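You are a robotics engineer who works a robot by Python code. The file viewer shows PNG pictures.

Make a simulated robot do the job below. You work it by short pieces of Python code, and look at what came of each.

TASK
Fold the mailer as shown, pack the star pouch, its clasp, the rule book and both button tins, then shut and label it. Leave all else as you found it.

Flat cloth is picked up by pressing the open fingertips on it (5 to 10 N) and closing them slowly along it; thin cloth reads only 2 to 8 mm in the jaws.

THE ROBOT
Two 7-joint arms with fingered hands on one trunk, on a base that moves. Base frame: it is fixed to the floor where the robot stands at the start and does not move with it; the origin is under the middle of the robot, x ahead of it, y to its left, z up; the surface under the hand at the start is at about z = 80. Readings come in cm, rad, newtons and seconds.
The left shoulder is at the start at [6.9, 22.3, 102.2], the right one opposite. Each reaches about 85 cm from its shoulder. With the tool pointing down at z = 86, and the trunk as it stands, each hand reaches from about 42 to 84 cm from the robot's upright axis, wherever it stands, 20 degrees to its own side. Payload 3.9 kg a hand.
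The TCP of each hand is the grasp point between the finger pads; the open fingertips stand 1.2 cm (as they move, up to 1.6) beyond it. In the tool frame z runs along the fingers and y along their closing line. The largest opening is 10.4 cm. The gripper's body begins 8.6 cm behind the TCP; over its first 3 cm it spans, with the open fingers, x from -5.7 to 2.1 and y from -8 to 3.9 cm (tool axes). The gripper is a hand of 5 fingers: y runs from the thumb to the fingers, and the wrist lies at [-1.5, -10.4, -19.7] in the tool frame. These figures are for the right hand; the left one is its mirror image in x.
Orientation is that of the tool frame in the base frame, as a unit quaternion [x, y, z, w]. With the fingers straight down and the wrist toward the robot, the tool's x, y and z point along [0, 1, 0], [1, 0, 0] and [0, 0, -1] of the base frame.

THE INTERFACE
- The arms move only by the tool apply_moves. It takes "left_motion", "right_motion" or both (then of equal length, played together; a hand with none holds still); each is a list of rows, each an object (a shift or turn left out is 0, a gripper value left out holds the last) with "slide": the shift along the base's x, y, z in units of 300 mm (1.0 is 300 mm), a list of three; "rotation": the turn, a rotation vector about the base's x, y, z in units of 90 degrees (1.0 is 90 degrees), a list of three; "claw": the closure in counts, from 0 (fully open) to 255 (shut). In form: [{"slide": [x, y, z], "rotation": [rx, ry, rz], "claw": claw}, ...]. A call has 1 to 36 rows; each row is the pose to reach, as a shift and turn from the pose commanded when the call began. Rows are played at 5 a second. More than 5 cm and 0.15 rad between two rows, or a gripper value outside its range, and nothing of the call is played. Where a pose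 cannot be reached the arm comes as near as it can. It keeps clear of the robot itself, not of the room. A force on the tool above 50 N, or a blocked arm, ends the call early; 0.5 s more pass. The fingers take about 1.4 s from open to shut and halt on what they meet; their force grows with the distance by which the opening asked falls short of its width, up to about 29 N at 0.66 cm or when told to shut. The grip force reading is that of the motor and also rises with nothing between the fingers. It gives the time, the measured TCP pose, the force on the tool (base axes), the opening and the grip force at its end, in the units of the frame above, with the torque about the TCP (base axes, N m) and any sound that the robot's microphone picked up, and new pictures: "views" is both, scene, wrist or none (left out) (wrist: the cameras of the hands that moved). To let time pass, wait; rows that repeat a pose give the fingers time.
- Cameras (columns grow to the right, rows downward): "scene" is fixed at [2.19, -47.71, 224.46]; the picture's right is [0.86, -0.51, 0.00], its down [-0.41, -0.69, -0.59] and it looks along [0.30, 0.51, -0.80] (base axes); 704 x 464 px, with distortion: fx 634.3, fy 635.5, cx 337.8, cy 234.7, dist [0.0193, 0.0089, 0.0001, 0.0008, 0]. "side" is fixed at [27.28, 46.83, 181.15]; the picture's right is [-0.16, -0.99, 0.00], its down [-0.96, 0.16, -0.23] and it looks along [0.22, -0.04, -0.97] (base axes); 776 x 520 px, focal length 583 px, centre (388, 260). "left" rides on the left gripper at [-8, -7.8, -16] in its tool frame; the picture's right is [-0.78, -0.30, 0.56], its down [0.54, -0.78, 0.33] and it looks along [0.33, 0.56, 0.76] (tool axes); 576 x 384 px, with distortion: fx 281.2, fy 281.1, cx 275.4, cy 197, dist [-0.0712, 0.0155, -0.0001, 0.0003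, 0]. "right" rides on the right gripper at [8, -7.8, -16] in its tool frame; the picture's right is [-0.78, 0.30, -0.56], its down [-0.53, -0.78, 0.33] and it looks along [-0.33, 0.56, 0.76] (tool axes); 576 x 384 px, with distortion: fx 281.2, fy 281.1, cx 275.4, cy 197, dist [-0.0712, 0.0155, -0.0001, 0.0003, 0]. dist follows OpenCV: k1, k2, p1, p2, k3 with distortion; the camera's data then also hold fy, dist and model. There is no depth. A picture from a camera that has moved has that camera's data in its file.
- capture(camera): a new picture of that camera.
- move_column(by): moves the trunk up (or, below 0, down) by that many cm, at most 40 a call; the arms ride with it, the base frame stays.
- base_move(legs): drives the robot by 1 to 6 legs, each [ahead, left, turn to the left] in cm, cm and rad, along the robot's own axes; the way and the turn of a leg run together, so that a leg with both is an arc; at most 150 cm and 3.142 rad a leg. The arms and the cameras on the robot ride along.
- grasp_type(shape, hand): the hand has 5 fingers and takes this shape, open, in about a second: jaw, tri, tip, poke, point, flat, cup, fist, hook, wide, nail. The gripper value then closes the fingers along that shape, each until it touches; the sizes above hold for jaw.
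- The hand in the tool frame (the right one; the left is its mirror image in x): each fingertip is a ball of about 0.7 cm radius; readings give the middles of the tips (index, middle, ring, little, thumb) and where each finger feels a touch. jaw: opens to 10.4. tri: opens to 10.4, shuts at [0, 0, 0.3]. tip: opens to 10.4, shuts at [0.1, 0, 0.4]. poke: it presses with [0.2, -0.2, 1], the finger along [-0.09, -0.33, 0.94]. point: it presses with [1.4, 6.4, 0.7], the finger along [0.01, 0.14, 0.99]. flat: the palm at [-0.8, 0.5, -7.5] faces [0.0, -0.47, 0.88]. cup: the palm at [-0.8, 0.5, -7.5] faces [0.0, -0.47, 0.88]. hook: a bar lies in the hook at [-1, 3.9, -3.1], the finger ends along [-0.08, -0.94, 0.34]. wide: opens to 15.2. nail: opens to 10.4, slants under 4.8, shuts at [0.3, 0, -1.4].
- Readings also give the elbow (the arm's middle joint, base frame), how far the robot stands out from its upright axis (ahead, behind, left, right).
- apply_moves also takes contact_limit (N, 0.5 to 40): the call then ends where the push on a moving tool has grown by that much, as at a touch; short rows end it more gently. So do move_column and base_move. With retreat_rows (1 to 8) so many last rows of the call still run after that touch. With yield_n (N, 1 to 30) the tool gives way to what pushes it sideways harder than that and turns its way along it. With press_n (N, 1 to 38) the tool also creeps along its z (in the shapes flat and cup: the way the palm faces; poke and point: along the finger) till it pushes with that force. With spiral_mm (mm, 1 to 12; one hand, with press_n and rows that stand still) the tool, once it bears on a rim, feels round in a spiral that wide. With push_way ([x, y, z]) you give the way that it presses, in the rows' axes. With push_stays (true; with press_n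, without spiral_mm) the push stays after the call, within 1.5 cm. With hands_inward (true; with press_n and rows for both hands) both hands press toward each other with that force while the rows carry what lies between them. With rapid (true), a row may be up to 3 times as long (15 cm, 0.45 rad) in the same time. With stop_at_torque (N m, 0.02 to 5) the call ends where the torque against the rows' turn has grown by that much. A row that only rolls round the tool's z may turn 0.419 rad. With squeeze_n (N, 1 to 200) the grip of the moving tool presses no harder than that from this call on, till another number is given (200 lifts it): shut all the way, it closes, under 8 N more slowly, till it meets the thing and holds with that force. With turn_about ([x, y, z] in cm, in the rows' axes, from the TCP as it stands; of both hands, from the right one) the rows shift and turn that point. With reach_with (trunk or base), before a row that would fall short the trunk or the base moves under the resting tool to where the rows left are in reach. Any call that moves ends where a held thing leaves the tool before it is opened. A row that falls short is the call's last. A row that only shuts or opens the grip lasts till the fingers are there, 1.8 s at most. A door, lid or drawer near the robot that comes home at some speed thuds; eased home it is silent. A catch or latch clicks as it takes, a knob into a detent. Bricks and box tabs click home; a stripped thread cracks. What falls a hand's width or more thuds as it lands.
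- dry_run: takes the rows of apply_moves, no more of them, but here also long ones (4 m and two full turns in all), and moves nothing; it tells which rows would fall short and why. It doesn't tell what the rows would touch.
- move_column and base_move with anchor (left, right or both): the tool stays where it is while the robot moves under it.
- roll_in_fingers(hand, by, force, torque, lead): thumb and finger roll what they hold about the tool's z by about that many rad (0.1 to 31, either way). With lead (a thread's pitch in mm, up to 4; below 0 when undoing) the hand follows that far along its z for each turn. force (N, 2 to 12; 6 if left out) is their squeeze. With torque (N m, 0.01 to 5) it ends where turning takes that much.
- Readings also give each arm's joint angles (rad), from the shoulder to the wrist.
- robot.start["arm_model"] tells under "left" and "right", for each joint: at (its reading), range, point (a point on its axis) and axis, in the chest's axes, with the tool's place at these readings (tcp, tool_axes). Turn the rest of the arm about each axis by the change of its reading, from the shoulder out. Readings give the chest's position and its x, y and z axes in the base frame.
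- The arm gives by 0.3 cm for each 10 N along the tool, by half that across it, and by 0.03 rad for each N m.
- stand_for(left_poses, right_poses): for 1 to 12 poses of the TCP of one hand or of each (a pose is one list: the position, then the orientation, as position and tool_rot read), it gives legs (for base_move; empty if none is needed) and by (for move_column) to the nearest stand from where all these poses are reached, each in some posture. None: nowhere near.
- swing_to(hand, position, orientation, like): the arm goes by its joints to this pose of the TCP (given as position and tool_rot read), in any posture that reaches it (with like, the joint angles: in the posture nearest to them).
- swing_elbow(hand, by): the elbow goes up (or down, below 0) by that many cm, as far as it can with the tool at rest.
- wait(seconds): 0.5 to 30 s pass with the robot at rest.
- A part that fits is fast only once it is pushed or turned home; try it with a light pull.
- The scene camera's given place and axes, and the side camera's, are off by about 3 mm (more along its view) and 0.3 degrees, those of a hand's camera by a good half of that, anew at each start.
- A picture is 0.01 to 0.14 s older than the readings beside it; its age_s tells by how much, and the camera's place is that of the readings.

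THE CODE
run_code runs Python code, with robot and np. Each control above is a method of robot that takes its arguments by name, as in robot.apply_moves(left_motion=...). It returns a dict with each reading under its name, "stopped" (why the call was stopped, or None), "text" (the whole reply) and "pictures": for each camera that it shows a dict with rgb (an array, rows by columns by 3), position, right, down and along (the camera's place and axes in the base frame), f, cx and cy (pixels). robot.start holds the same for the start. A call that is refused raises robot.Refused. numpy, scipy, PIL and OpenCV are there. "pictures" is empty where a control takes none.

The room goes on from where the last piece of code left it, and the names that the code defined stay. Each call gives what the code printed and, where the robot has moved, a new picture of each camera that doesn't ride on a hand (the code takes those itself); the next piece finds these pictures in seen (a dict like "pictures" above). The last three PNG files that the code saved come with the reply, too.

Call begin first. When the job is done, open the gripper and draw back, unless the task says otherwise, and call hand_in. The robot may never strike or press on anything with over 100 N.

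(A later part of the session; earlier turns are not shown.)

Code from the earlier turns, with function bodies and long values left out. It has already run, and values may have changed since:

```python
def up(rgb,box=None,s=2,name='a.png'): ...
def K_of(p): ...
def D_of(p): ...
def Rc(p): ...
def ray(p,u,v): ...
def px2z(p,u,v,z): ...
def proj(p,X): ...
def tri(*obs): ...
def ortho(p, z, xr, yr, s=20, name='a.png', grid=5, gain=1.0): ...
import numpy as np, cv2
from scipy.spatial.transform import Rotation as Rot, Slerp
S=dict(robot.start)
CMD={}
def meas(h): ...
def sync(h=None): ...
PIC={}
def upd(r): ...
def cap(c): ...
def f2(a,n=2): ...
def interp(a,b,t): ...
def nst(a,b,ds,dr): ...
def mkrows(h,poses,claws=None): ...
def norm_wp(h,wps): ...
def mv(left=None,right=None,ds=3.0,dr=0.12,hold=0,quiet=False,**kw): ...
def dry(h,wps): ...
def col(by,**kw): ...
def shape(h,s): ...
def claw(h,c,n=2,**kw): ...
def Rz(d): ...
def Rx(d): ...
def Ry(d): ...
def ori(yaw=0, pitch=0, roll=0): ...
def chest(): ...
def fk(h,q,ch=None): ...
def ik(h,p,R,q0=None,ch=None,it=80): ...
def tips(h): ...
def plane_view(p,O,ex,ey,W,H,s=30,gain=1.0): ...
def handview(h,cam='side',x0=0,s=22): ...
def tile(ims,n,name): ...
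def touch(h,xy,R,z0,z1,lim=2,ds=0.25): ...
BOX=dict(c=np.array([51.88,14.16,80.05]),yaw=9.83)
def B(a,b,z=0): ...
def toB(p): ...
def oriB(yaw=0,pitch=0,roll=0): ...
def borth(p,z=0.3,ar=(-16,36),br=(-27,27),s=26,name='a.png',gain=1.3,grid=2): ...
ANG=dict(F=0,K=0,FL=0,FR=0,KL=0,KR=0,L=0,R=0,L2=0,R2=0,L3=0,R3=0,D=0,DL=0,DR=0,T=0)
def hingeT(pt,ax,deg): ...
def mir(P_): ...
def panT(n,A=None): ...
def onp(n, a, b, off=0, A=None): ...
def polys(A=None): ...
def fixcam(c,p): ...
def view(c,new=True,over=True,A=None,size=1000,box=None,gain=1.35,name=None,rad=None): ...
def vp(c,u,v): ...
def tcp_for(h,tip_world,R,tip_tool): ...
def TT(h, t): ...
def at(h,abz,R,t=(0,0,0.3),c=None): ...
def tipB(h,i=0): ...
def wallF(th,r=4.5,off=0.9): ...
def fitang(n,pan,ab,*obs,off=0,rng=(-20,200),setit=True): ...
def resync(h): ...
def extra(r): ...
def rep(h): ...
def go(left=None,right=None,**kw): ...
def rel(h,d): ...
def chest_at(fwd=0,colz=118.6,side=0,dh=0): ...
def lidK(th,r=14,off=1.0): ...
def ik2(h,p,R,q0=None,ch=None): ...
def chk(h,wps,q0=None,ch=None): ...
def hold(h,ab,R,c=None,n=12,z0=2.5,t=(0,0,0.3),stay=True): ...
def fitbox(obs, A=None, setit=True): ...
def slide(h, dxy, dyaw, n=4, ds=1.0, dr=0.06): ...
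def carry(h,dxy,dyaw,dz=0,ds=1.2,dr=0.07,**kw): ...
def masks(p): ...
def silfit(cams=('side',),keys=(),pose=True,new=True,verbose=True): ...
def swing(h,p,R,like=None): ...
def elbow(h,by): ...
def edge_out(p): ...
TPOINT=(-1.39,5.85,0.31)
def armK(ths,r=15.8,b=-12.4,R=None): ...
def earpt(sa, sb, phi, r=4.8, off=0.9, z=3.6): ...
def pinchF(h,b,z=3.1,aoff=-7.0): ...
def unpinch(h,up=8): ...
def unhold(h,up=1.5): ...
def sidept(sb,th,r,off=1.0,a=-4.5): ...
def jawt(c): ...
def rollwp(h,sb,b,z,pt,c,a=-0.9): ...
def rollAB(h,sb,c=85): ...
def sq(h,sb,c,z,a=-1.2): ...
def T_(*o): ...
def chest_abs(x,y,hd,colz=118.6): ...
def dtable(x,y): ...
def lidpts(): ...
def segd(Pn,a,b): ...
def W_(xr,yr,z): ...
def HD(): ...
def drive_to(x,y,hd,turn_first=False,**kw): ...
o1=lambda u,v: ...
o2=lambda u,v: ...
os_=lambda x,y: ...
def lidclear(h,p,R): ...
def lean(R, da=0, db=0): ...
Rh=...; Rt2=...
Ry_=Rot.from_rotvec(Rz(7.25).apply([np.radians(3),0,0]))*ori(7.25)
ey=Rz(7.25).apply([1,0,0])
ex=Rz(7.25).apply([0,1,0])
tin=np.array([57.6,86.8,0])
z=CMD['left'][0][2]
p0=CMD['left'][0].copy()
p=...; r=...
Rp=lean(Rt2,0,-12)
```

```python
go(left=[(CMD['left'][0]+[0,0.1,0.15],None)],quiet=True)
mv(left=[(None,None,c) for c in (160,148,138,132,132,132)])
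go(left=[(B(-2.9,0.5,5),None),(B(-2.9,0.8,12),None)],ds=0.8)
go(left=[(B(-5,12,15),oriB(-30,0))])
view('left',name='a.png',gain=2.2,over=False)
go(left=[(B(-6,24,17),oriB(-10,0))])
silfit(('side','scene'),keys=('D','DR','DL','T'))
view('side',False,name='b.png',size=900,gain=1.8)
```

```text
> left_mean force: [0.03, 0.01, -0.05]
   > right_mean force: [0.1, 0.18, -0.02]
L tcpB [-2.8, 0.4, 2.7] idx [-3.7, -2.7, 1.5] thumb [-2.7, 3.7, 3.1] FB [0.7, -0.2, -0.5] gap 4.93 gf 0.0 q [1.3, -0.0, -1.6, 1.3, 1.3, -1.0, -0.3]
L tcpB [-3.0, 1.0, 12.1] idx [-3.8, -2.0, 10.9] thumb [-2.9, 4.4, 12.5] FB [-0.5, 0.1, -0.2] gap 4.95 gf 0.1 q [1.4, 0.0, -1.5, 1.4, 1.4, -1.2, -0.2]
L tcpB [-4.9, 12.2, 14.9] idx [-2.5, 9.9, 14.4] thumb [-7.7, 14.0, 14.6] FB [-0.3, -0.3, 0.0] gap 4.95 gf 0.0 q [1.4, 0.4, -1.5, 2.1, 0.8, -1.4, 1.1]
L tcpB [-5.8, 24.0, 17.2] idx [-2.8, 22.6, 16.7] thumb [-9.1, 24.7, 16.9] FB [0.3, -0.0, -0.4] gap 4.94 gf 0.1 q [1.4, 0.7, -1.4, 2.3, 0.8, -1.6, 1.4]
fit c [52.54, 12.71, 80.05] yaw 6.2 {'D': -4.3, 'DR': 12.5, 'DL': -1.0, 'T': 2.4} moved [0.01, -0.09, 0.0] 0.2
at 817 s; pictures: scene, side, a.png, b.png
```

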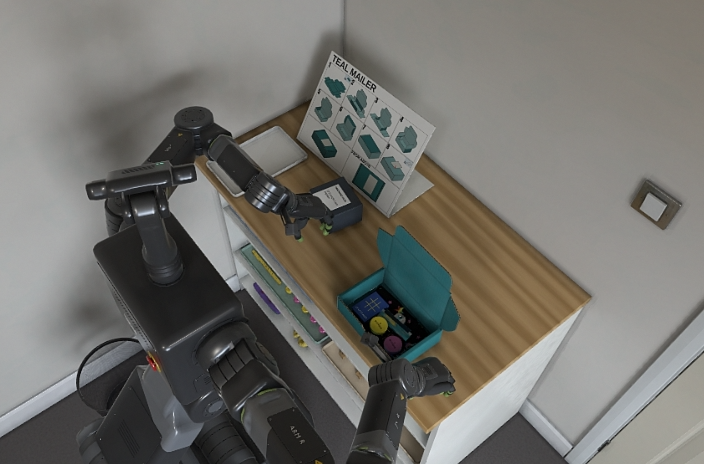

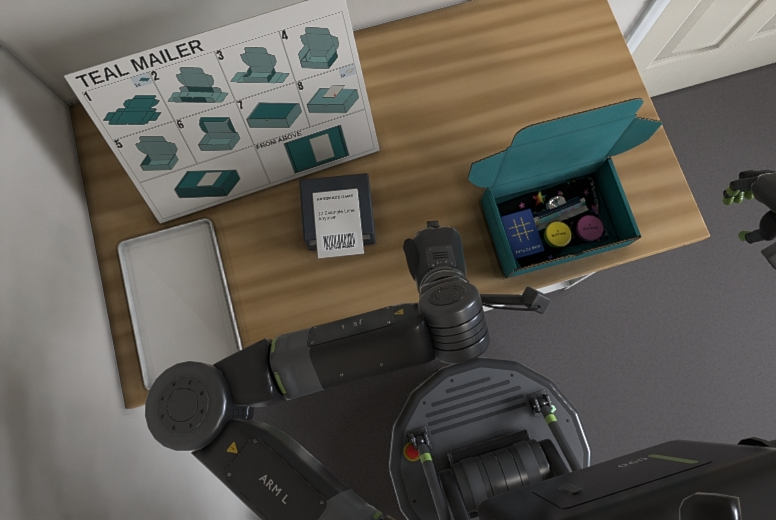

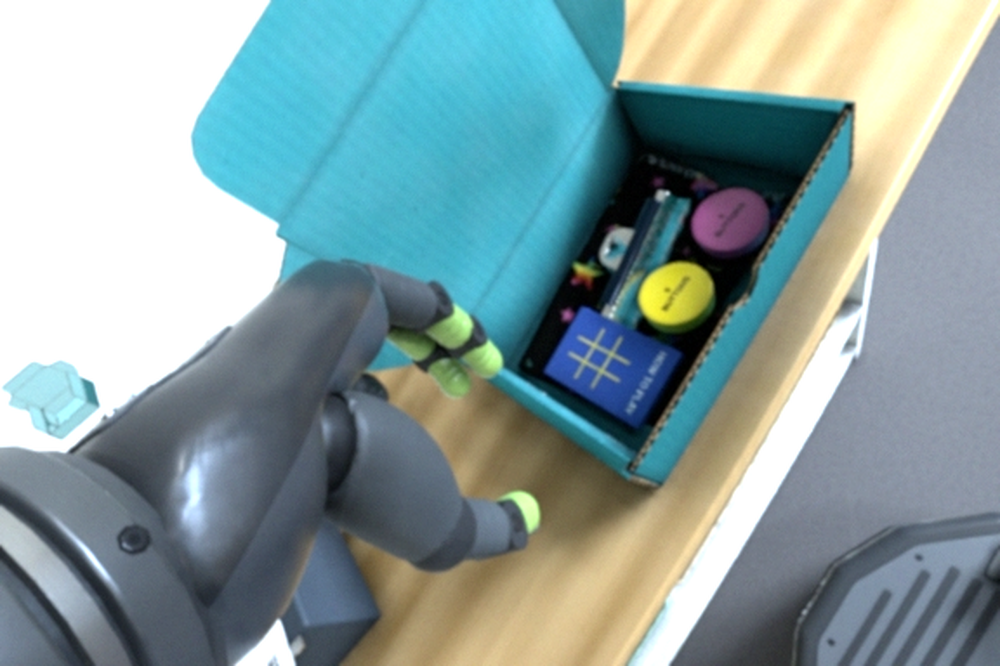

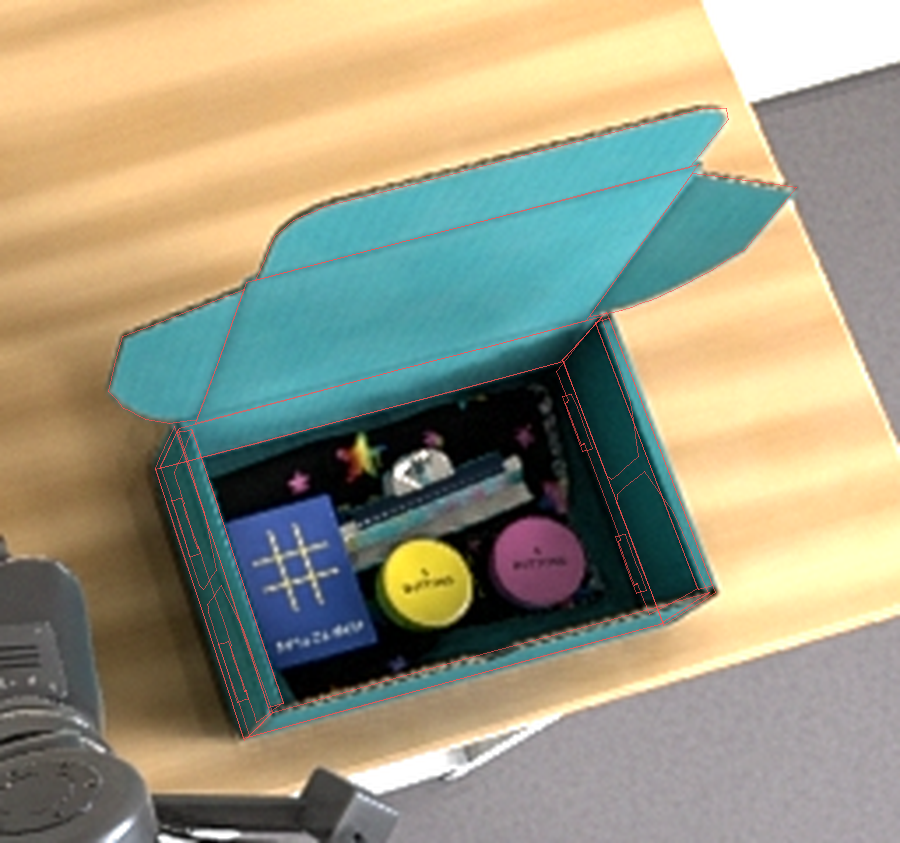

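```python
T_(vp('left',583,307),vp('side',330,495)); T_(vp('left',683,352),vp('side',376,640))
print([f2(toB(px2z(*vp('left',u,v),82.3)),1) for u,v in [(545,368),(637,422)]])
T_(vp('left',731,219),vp('side',539,562)); T_(vp('left',676,292),vp('side',428,582))
drive_to(0.5,7,0.108)
def AA(**k):
    A=dict(ANG); A.update(k); return A
def flapwp(h,th,r,s=11.0,R=None,D=None,gap=0.85):
    sb=1 if h=='left' else -1; n='DL' if h=='left' else 'DR'
    A=AA(**{n:th}); 
    if D is not None: A['D']=D
    return at(h,onp(n,13.45+s,sb*(10.15+r),-gap,A),R,TPOINT)
def toppinch(h,b,s=14.2,c=None,up_=0,pitch=0):
    X=onp('D',13.45+s,b,0)+[0,0,up_]
    return at(h,X,oriB(0,pitch+ANG['D']),(0,0,0.35),c)
RL=oriB(-75,25); RR=oriB(75,25)
print('right pinch'); chk('right',[toppinch('right',3,up_=9),toppinch('right',3)],[0.8,0.8,-0.9,2.1,0.6,-1.5,0.8])
print('left flap'); chk('left',[flapwp('left',t,4.5,R=RL) for t in (-15,45,100)],[0.8,0.8,-0.9,2.1,0.6,-1.5,0.8])
print('left pinch'); chk('left',[toppinch('left',-3,up_=9),toppinch('left',-3)],[0.8,0.8,-0.9,2.1,0.6,-1.5,0.8])
print('right flap'); chk('right',[flapwp('right',t,4.5,R=RR) for t in (-15,45,100)],[0.8,0.8,-0.9,2.1,0.6,-1.5,0.8])
rep('left');rep('right')
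```

```text
[3.4, 3.4, 1.2] [0.09997148152930091, 0.09997148152930285]
[-4.3, 3.3, 0.5] [0.0035177328997594444, 0.0035177328997677815]
[[2.7, 8.6, 2.2], [-4.8, 8.6, 2.2]]
[-2.8, -5.9, 1.1] [0.0029940305725318617, 0.0029940305725167735]
[-2.4, 0.2, 1.7] [0.007799463935751153, 0.007799463935745944]
base [0.3, 7.64, 0.106]
right pinch
r [8.4, 3.0, 29.8] err 0.0 0.0 q [1.5, -0.1, -0.9, 1.0, 0.6, -1.7, 0.8] elb [36.0, -8.0, 116.0] wr [-1.0, 1.0, 50.0]
r [8.4, 3.0, 20.8] err 0.0 0.0 q [1.3, -0.0, -1.0, 1.1, 0.6, -1.6, 0.8] elb [36.0, -9.0, 111.0] wr [-0.0, 1.0, 41.0]
left flap
l [10.1, 19.9, 14.9] err 0.0 0.0 q [1.2, 0.5, -0.8, 0.7, 1.9, -1.3, -1.4] elb [25.0, 47.0, 108.0] wr [7.0, 37.0, 28.0]
l [5.5, 19.5, 15.3] err 0.0 0.0 q [1.0, 0.7, -0.7, 1.1, 2.0, -1.3, -1.2] elb [21.0, 51.0, 105.0] wr [2.0, 37.0, 29.0]
l [3.5, 15.8, 15.4] err 0.0 0.0 q [1.0, 0.7, -0.8, 1.3, 1.9, -1.2, -1.1] elb [20.0, 51.0, 104.0] wr [0.0, 33.0, 29.0]
left pinch
l [8.4, -3.0, 29.8] err 0.0 0.0 q [1.5, -0.0, -0.9, 1.0, 0.6, -1.7, 0.8] elb [33.0, 30.0, 116.0] wr [-1.0, -1.0, 50.0]
l [8.4, -3.0, 20.8] err 0.0 0.0 q [1.3, -0.0, -1.0, 1.1, 0.6, -1.6, 0.8] elb [32.0, 31.0, 111.0] wr [-0.0, -2.0, 41.0]
right flap
r [10.1, -19.9, 14.9] err 0.0 0.0 q [1.2, 0.5, -0.8, 0.7, 1.9, -1.3, -1.4] elb [33.0, -27.0, 107.0] wr [7.0, -37.0, 28.0]
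r [5.5, -19.5, 15.3] err 0.0 0.0 q [1.0, 0.7, -0.8, 1.1, 2.0, -1.3, -1.2] elb [30.0, -31.0, 105.0] wr [2.0, -37.0, 29.0]
r [3.5, -15.8, 15.4] err 0.0 0.0 q [1.0, 0.7, -0.8, 1.3, 1.9, -1.2, -1.1] elb [29.0, -32.0, 104.0] wr [0.0, -33.0, 29.0]
L tcpB [-13.9, 8.3, 17.1] idx [-10.9, 6.9, 16.6] thumb [-17.1, 9.1, 16.8] FB [-0.1, 0.0, -1.0] gap 4.94 gf 0.0 q [1.4, 0.7, -1.4, 2.3, 0.8, -1.6, 1.4]
R tcpB [-19.2, -38.1, 15.8] idx [-16.3, -37.8, 15.5] thumb [-22.3, -37.9, 15.5] FB [-0.3, -1.3, 0.2] gap 4.23 gf 0.0 q [0.4, 1.9, -0.7, 2.4, 1.0, -0.7, 1.1]
at 819 s; pictures: scene, side
```

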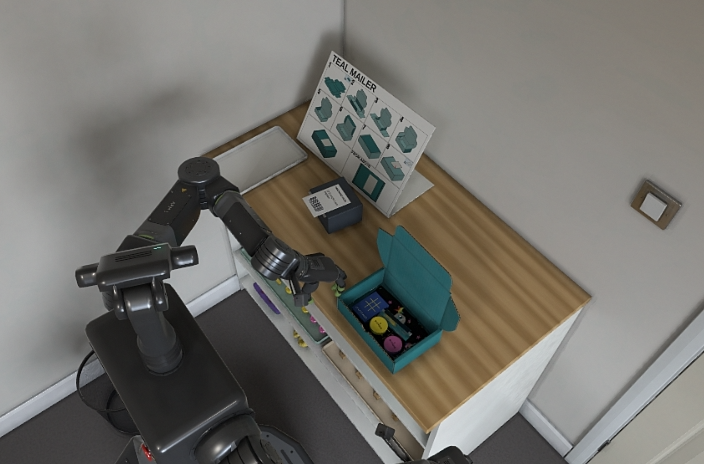

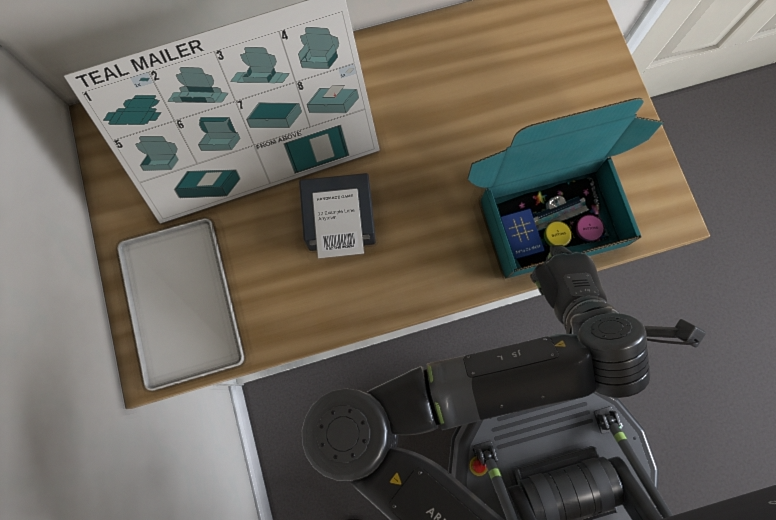

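```python
go(left=[(B(-8,24,18),oriB(-40,10))],right=[(B(-12,-22,26),oriB(0,0),150)])
shape('left','point')
w=flapwp('left',-20,4.6,R=RL)
go(left=[(w[0]+Rz(BOX['yaw']).apply([-6,7,3]),RL),(w[0]+Rz(BOX['yaw']).apply([0,5,2]),RL)],right=[(B(-2,-4,31),oriB(0,0)),toppinch('right',3,up_=9)])
view('right',name='a.png',gain=1.5); view('left',name='b.png',gain=1.5)
```

```text
L tcpB [-7.9, 23.9, 17.9] idx [-5.9, 21.2, 18.0] thumb [-10.3, 26.1, 17.0] FB [-0.3, -0.3, -0.5] gap 4.94 gf 0.1 q [1.3, 1.3, -1.3, 2.1, 1.4, -0.8, 0.1]
R tcpB [-11.9, -21.7, 26.2] idx [-9.0, -21.1, 25.9] thumb [-14.9, -21.7, 26.0] FB [-0.3, -0.5, -0.5] gap 4.23 gf 0.1 q [1.1, 0.9, -0.7, 2.3, 1.0, -1.8, 1.0]
L tcpB [10.6, 25.0, 16.8] idx [10.8, 19.2, 19.5] thumb [9.4, 23.1, 20.5] FB [0.4, -0.0, 0.6] gap 0.02 gf 0.0 q [1.3, 0.6, -1.1, 0.6, 2.3, -1.4, -1.5]
R tcpB [8.4, 3.3, 29.8] idx [11.2, 3.8, 29.3] thumb [5.3, 3.2, 29.8] FB [-0.5, 0.5, 0.3] gap 4.23 gf 0.1 q [1.7, 0.0, -1.2, 1.1, 1.0, -1.6, 0.9]
at 827 s; pictures: scene, side, a.png, b.png
```

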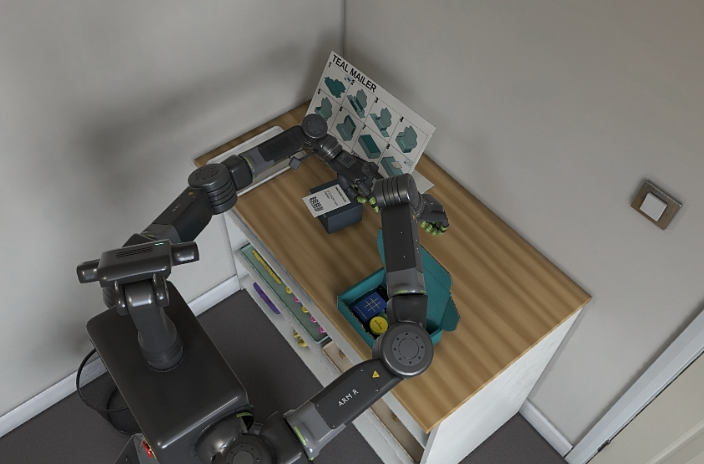

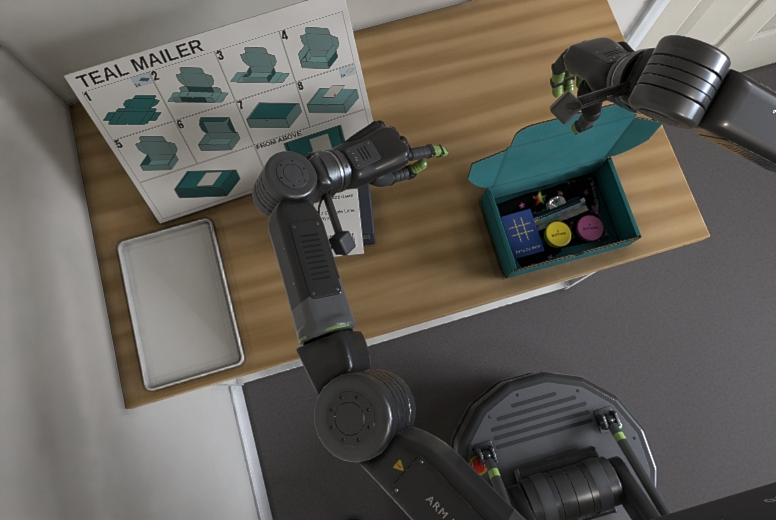

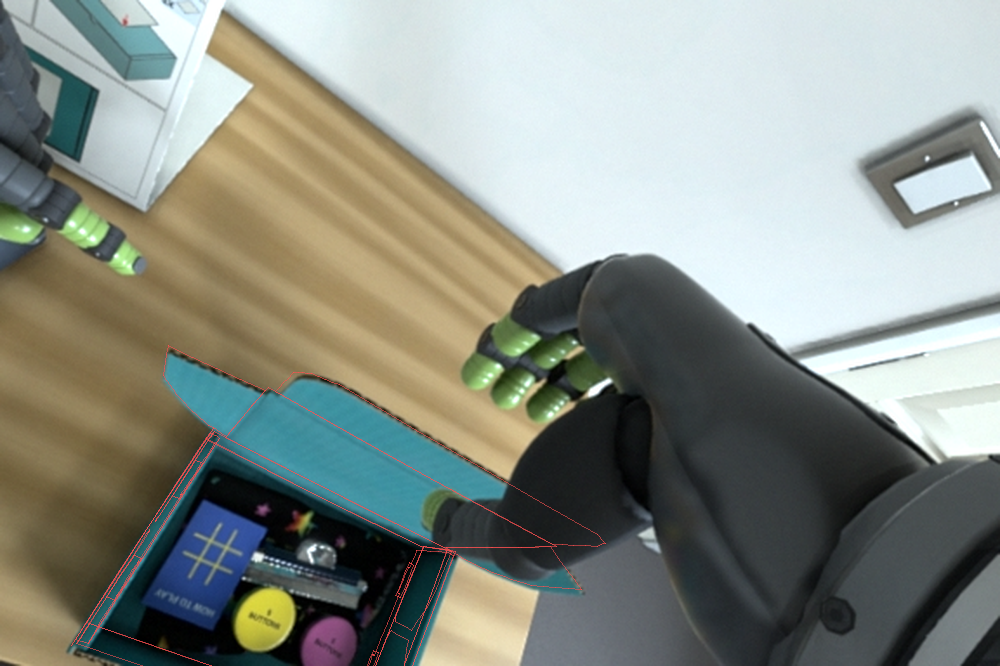

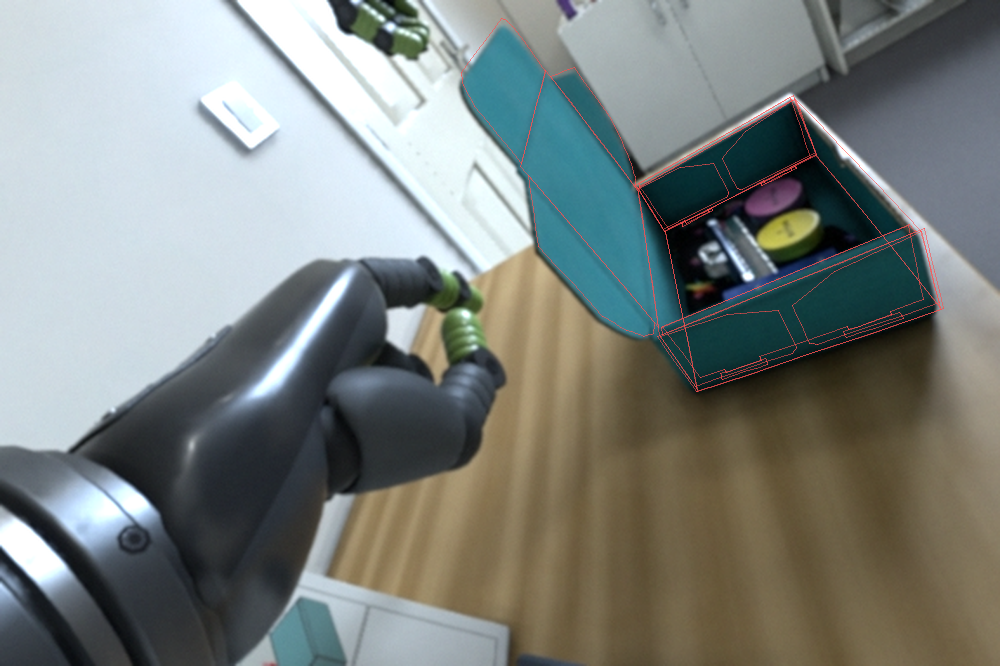

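```python
go(right=[toppinch('right',3,c=150)],ds=1.0,contact_limit=2.5)
mv(right=[(None,None,c) for c in np.linspace(165,255,7)]+[(None,None,255)]*2,squeeze_n=20)
go(left=[flapwp('left',-20,4.6,R=RL)],ds=1.0,contact_limit=2.0)
def rr(t): return 4.6-1.1*max(t,0)/100
go(left=[flapwp('left',t,rr(t),R=RL) for t in range(-10,61,10)],hold=1); rep('right')
view('right',name='a.png',gain=1.5,A=AA(DL=60)); view('left',name='b.png',gain=1.5,A=AA(DL=60))
```

```text
R tcpB [8.5, 3.3, 21.0] idx [11.3, 3.8, 20.4] thumb [5.5, 3.2, 20.9] FB [0.1, 0.2, -0.7] gap 4.23 gf 0.0 q [1.5, 0.1, -1.3, 1.1, 0.9, -1.5, 1.0]
   > left_mean force: [0.08, 0.01, 0.12]
   > right_mean force: [0.08, -0.03, 0.06]
   > right_touch: [[0.56, 0.29, 0.3], [-1.03, 0.32, 0.26], [-2.79, 0.31, 0.12], [-4.25, 0.17, -1.24], [0.05, 0.1, 0.16]]
R tcpB [8.5, 3.2, 21.0] idx [9.2, 3.9, 20.6] thumb [8.1, 3.3, 20.9] FB [0.6, -0.2, -0.7] gap 0.59 gf 20.1 q [1.5, 0.1, -1.3, 1.1, 0.9, -1.5, 1.0]
   > right_touch: [[0.61, 0.42, 0.28], [-1.06, 0.32, 0.3], [-2.69, 0.29, 0.01], [-4.25, 0.3, -1.18], [0.0, 0.17, 0.13]]
L tcpB [10.5, 19.7, 14.9] idx [10.7, 13.8, 17.6] thumb [9.3, 17.7, 18.6] FB [-0.1, -0.5, 0.2] gap 0.02 gf 0.0 q [1.3, 0.6, -1.2, 0.7, 2.3, -1.2, -1.4]
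   > left_touch: [[-1.93, 6.46, 0.58], -, -, -, -]
   > right_touch: [[0.6, 0.0, 0.33], [-1.21, 0.2, 0.3], [-2.81, 0.38, 0.06], [-4.43, 0.49, -1.12], [0.0, -0.26, 0.17]]
L tcpB [5.2, 18.6, 15.3] idx [5.4, 13.0, 17.9] thumb [4.0, 16.6, 19.0] FB [1.8, 3.3, -1.4] gap 9.6 gf 0.1 q [1.2, 0.8, -1.2, 1.2, 2.3, -1.0, -1.3]
R tcpB [8.6, 3.1, 21.0] idx [9.1, 3.7, 20.6] thumb [7.9, 3.1, 20.7] FB [-2.0, -3.8, 0.7] gap 0.36 gf 20.1 q [1.5, 0.1, -1.3, 1.1, 0.9, -1.5, 1.0]
at 840 s; pictures: scene, side, a.png, b.png
```

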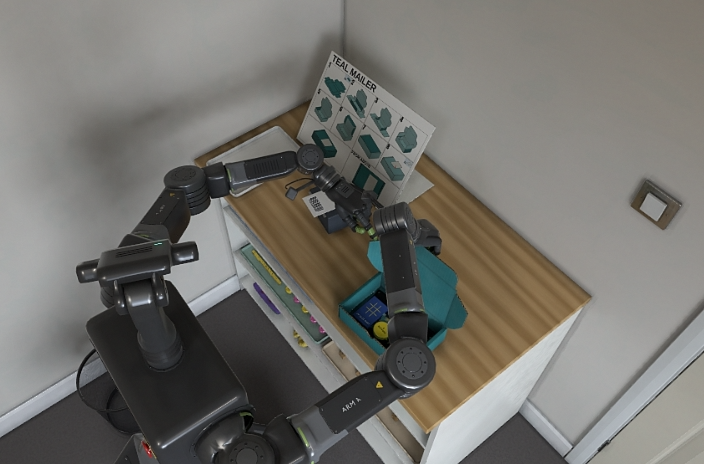

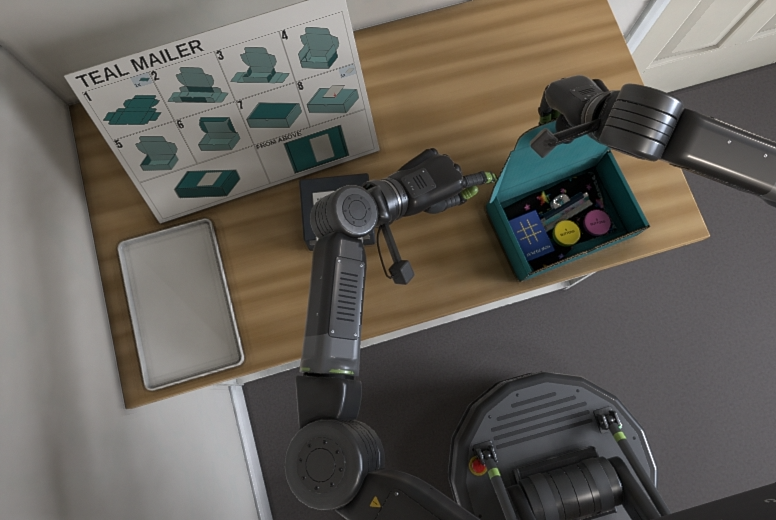

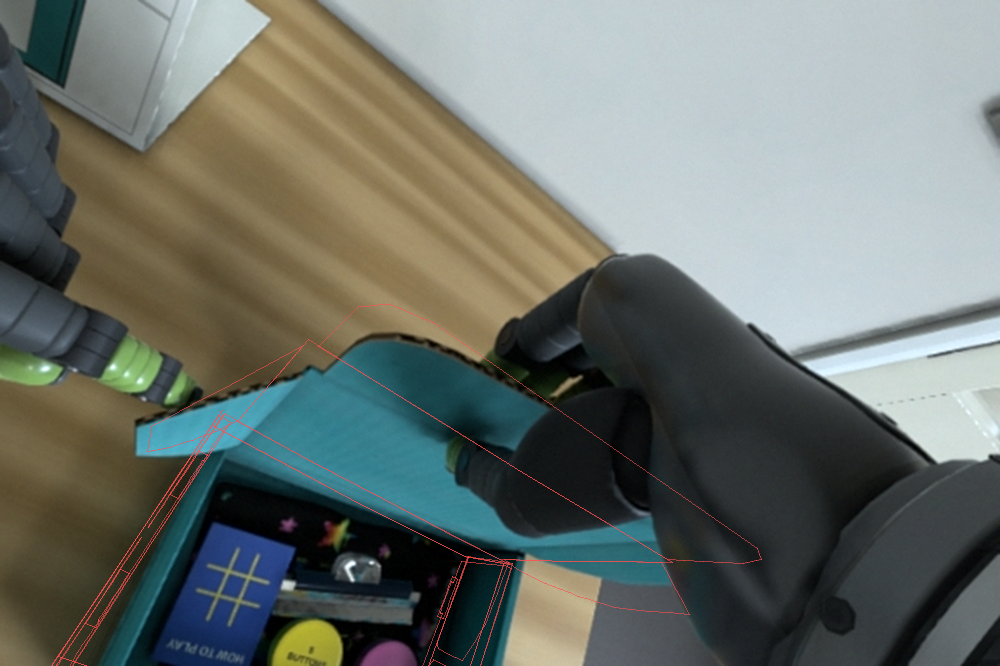

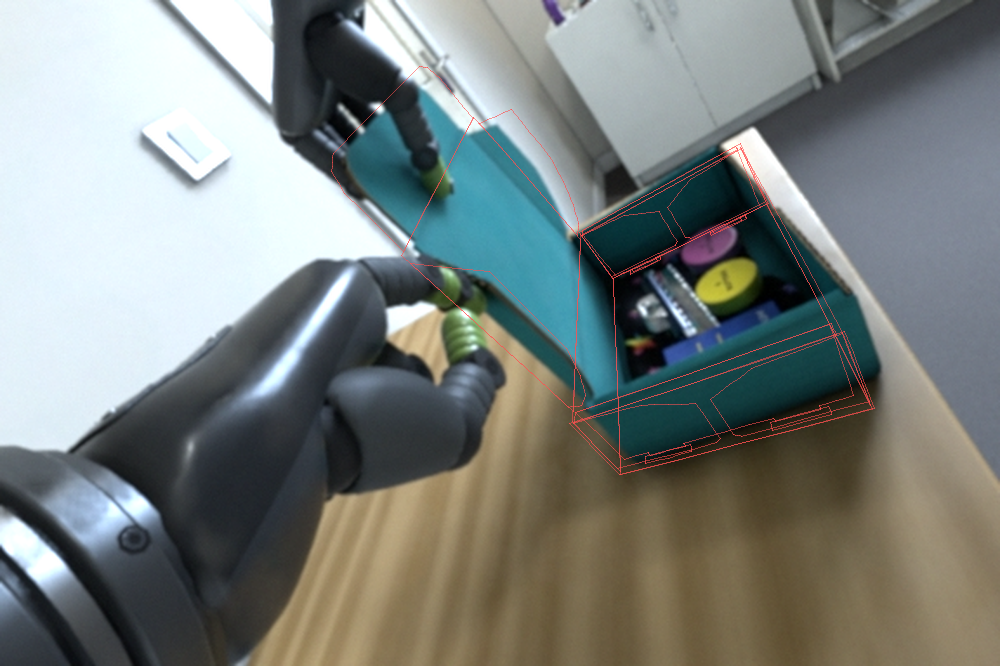

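```python
B0=dict(c=BOX['c'].copy(),yaw=BOX['yaw'])
ANG['DL']=48
piv=B(8.5,3.2,0); BOX['c']=piv+Rz(9).apply(BOX['c']-piv); BOX['yaw']+=9
silfit(('side','scene','left'),keys=('D','DL'))
view('side',False,name='a.png',size=800); view('left',False,name='b.png',gain=1.5); view('right',False,name='c.png',gain=1.5)
rep('left');rep('right')
```

```text
fit c [52.65, 11.43, 80.05] yaw 12.7 {'D': -5.9, 'DL': 38.6} moved [-0.63, -0.06, 0.0] -2.5
L tcpB [7.5, 19.1, 15.3] idx [7.0, 13.6, 17.9] thumb [6.1, 17.3, 19.0] FB [2.1, 3.1, -1.4] gap 9.6 gf 0.1 q [1.2, 0.8, -1.2, 1.2, 2.3, -1.0, -1.3]
R tcpB [9.1, 3.4, 21.0] idx [9.6, 3.9, 20.6] thumb [8.4, 3.4, 20.7] FB [-2.4, -3.5, 0.7] gap 0.36 gf 20.1 q [1.5, 0.1, -1.3, 1.1, 0.9, -1.5, 1.0]
at 840 s; pictures: a.png, b.png, c.png
```

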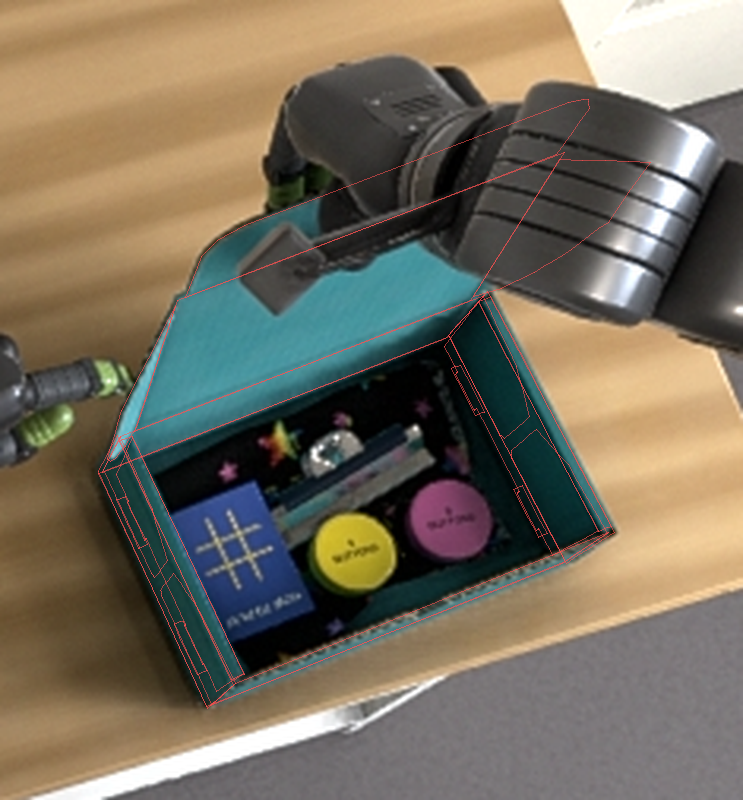

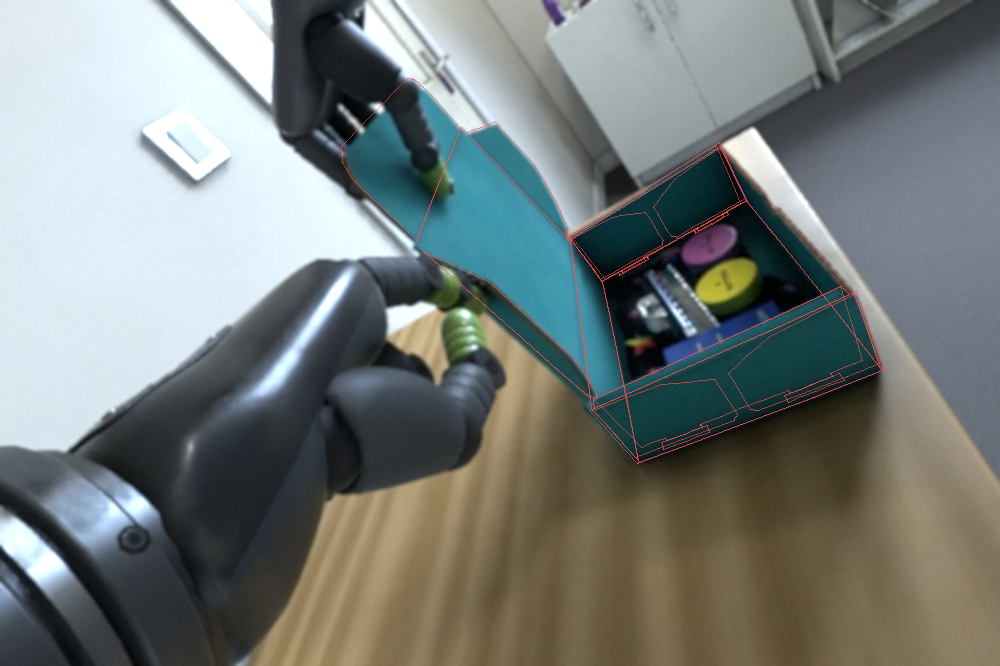

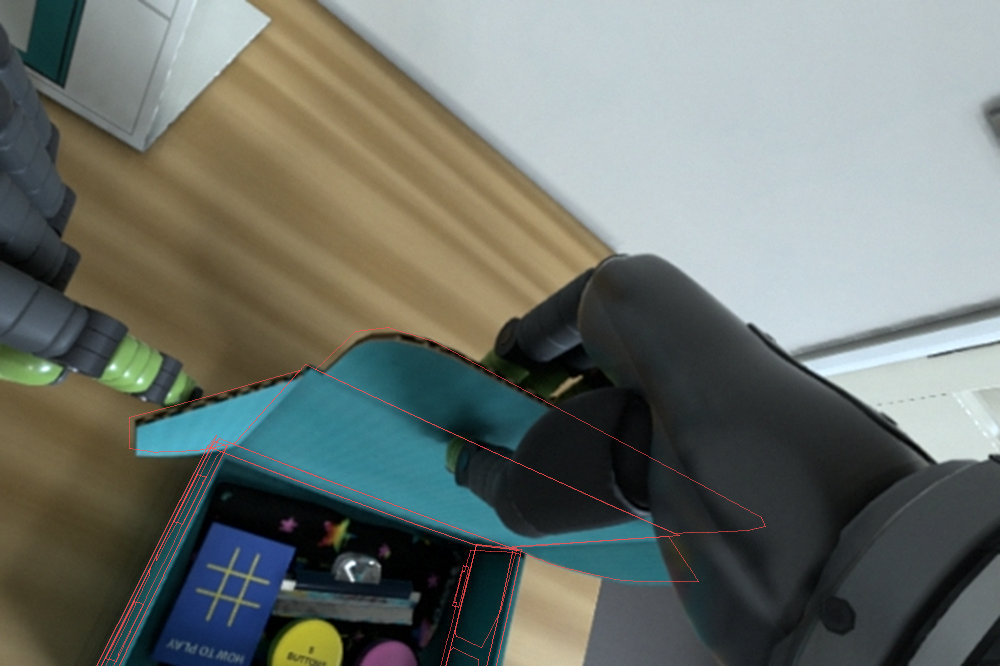

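```python
RLw=RL
def rr(t): return 3.8-0.7*max(t-40,0)/60
go(left=[flapwp('left',t,rr(t),s=11.1,R=RL,gap=0.6) for t in range(48,89,8)],hold=1); rep('right')
ANG['DL']=80
silfit(('side','scene','left','right'),keys=('D','DL'))
view('side',False,name='a.png',size=800); view('left',False,name='b.png',gain=1.5); view('right',False,name='c.png',gain=1.5)
rep('left')
```

```text
> left_touch: [[-1.08, 6.95, 0.5], -, -, -, -]
   > right_touch: [[0.51, 0.13, 0.32], [-1.03, 0.2, 0.33], [-2.73, 0.36, 0.06], [-4.28, 0.32, -1.19], [-0.02, -0.2, 0.18]]
L tcpB [5.8, 16.5, 15.5] idx [5.4, 10.5, 18.3] thumb [4.4, 14.7, 19.2] FB [1.4, 3.0, 0.2] gap 0.01 gf 0.0 q [1.2, 0.8, -1.2, 1.3, 2.2, -1.0, -1.2]
R tcpB [9.0, 3.3, 21.0] idx [9.5, 3.9, 20.6] thumb [8.3, 3.4, 20.9] FB [-1.1, -2.9, 0.6] gap 0.37 gf 20.2 q [1.5, 0.1, -1.3, 1.1, 0.9, -1.5, 1.0]
fit c [52.2, 11.58, 80.05] yaw 10.5 {'D': -6.9, 'DL': 101.6} moved [-0.45, 0.15, 0.0] -2.2
L tcpB [5.5, 16.5, 15.5] idx [5.4, 10.5, 18.3] thumb [4.2, 14.6, 19.2] FB [1.3, 3.0, 0.2] gap 0.01 gf 0.0 q [1.2, 0.8, -1.2, 1.3, 2.2, -1.0, -1.2]
at 842 s; pictures: scene, side, a.png, b.png, c.png
```

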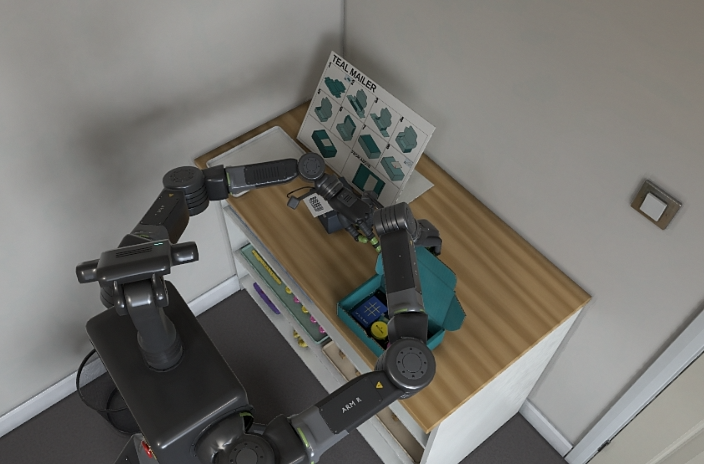

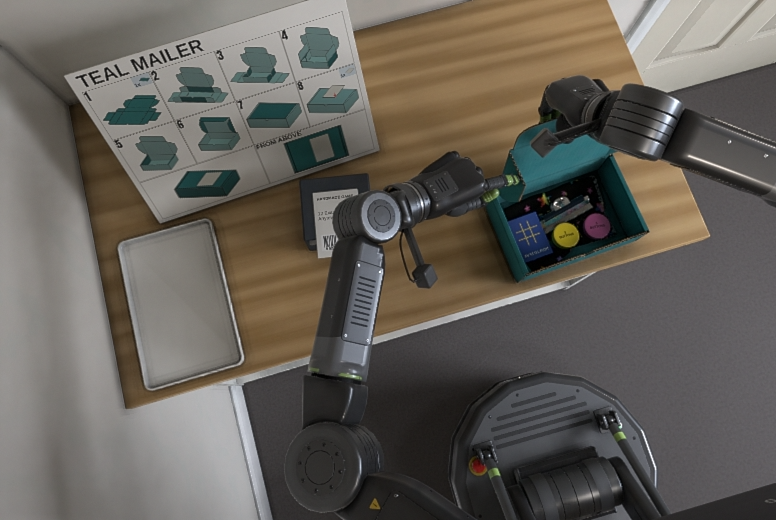

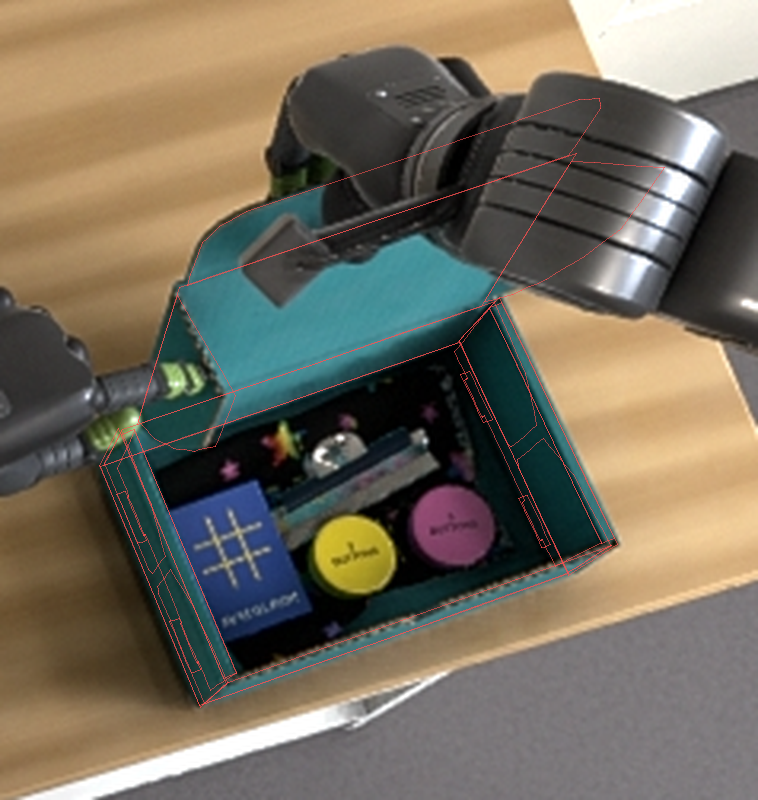

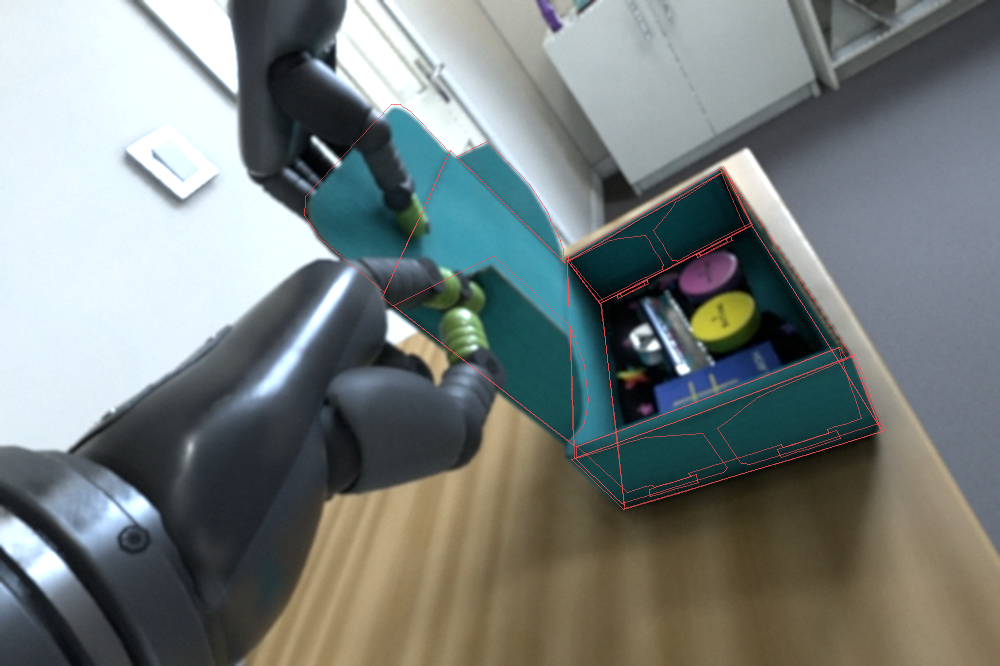

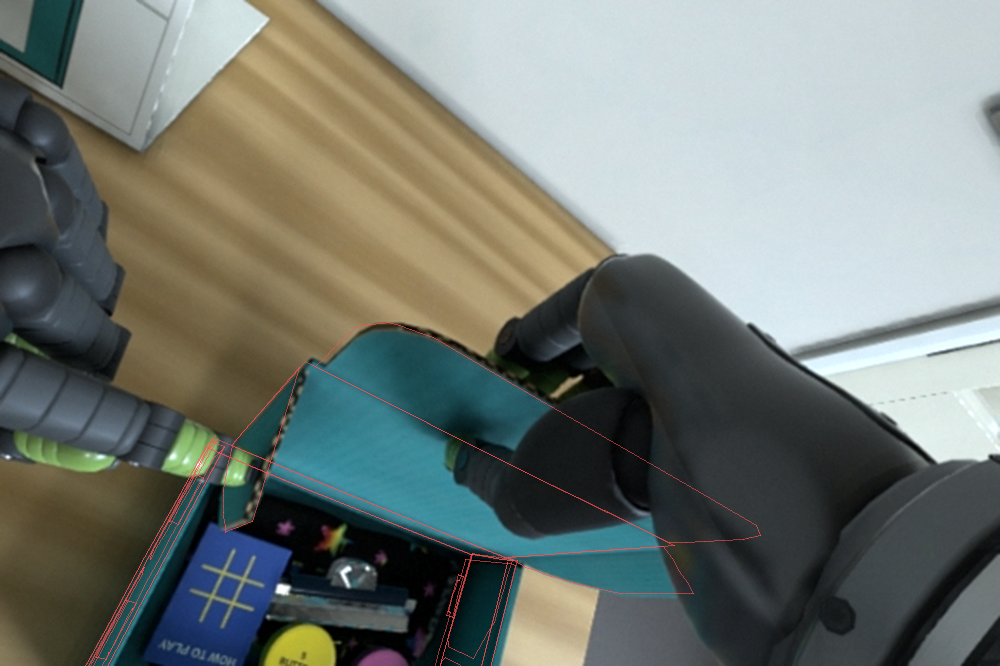

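```python
go(left=[flapwp('left',t,3.3,s=11.3,R=RL,gap=0.6) for t in (85,75,65,55,45,30)]+[(None,None)],hold=1)
go(left=[rel('left',(-4,6,2))])
mv(right=[(None,None,c) for c in (230,200,170,150,150)])
go(right=[rel('right',(0.5,0,9))],ds=1.5)
go(right=[(B(0,-14,29),oriB(20,0)),(B(0,-26,20),oriB(60,20))])
ANG['DL']=62
silfit(('side','scene','left'),keys=('D','DL','DR','T'))
view('side',False,name='a.png',size=800); view('left',False,name='b.png',gain=1.5)
```

```text
> left_mean force: [-0.14, -0.11, -0.17]
   > right_mean force: [0.09, -0.76, 0.49]
   > right_touch: [[0.59, 0.35, 0.31], [-1.05, 0.17, 0.27], [-2.78, 0.14, -0.05], [-4.19, 0.09, -1.2], [0.03, -0.01, 0.14]]
L tcpB [8.1, 18.8, 15.3] idx [7.7, 13.0, 17.9] thumb [6.7, 17.0, 19.0] FB [0.7, 0.4, 0.3] gap 0.01 gf 0.0 q [1.2, 0.7, -1.1, 1.1, 2.2, -1.1, -1.3]
   > right_touch: [[0.57, 0.36, 0.29], [-1.02, 0.15, 0.23], [-2.68, 0.05, -0.09], [-4.18, 0.07, -1.16], [0.18, -0.01, 0.25]]
L tcpB [4.1, 25.0, 17.4] idx [3.7, 19.2, 20.1] thumb [2.7, 23.2, 21.1] FB [0.3, 0.6, -0.5] gap 0.01 gf 0.2 q [1.2, 0.9, -1.1, 1.3, 2.3, -1.1, -1.3]
   > left_mean force: [0.21, 0.09, 0.15]
   > right_mean force: [-0.08, 0.18, 0.31]
R tcpB [9.2, 3.6, 20.9] idx [12.1, 4.0, 20.3] thumb [6.3, 3.8, 20.8] FB [0.1, -0.1, 0.2] gap 4.22 gf 0.1 q [1.5, 0.1, -1.3, 1.1, 0.9, -1.5, 1.0]
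R tcpB [9.8, 3.6, 30.1] idx [12.6, 4.1, 29.5] thumb [6.8, 3.9, 30.0] FB [1.0, -0.4, -0.3] gap 4.24 gf 0.1 q [1.7, 0.0, -1.2, 1.0, 1.0, -1.5, 0.9]
R tcpB [0.0, -26.0, 19.8] idx [0.9, -23.2, 20.4] thumb [-1.3, -28.2, 18.4] FB [0.1, -0.0, -1.1] gap 4.24 gf 0.0 q [1.0, 1.0, -0.8, 1.4, 2.0, -1.1, -1.0]
fit c [51.82, 12.93, 80.05] yaw 4.1 {'D': -6.2, 'DL': 65.1, 'DR': 12.5, 'T': 4.6} moved [-0.39, 1.35, 0.0] -6.4
at 854 s; pictures: scene, side, a.png, b.png
```

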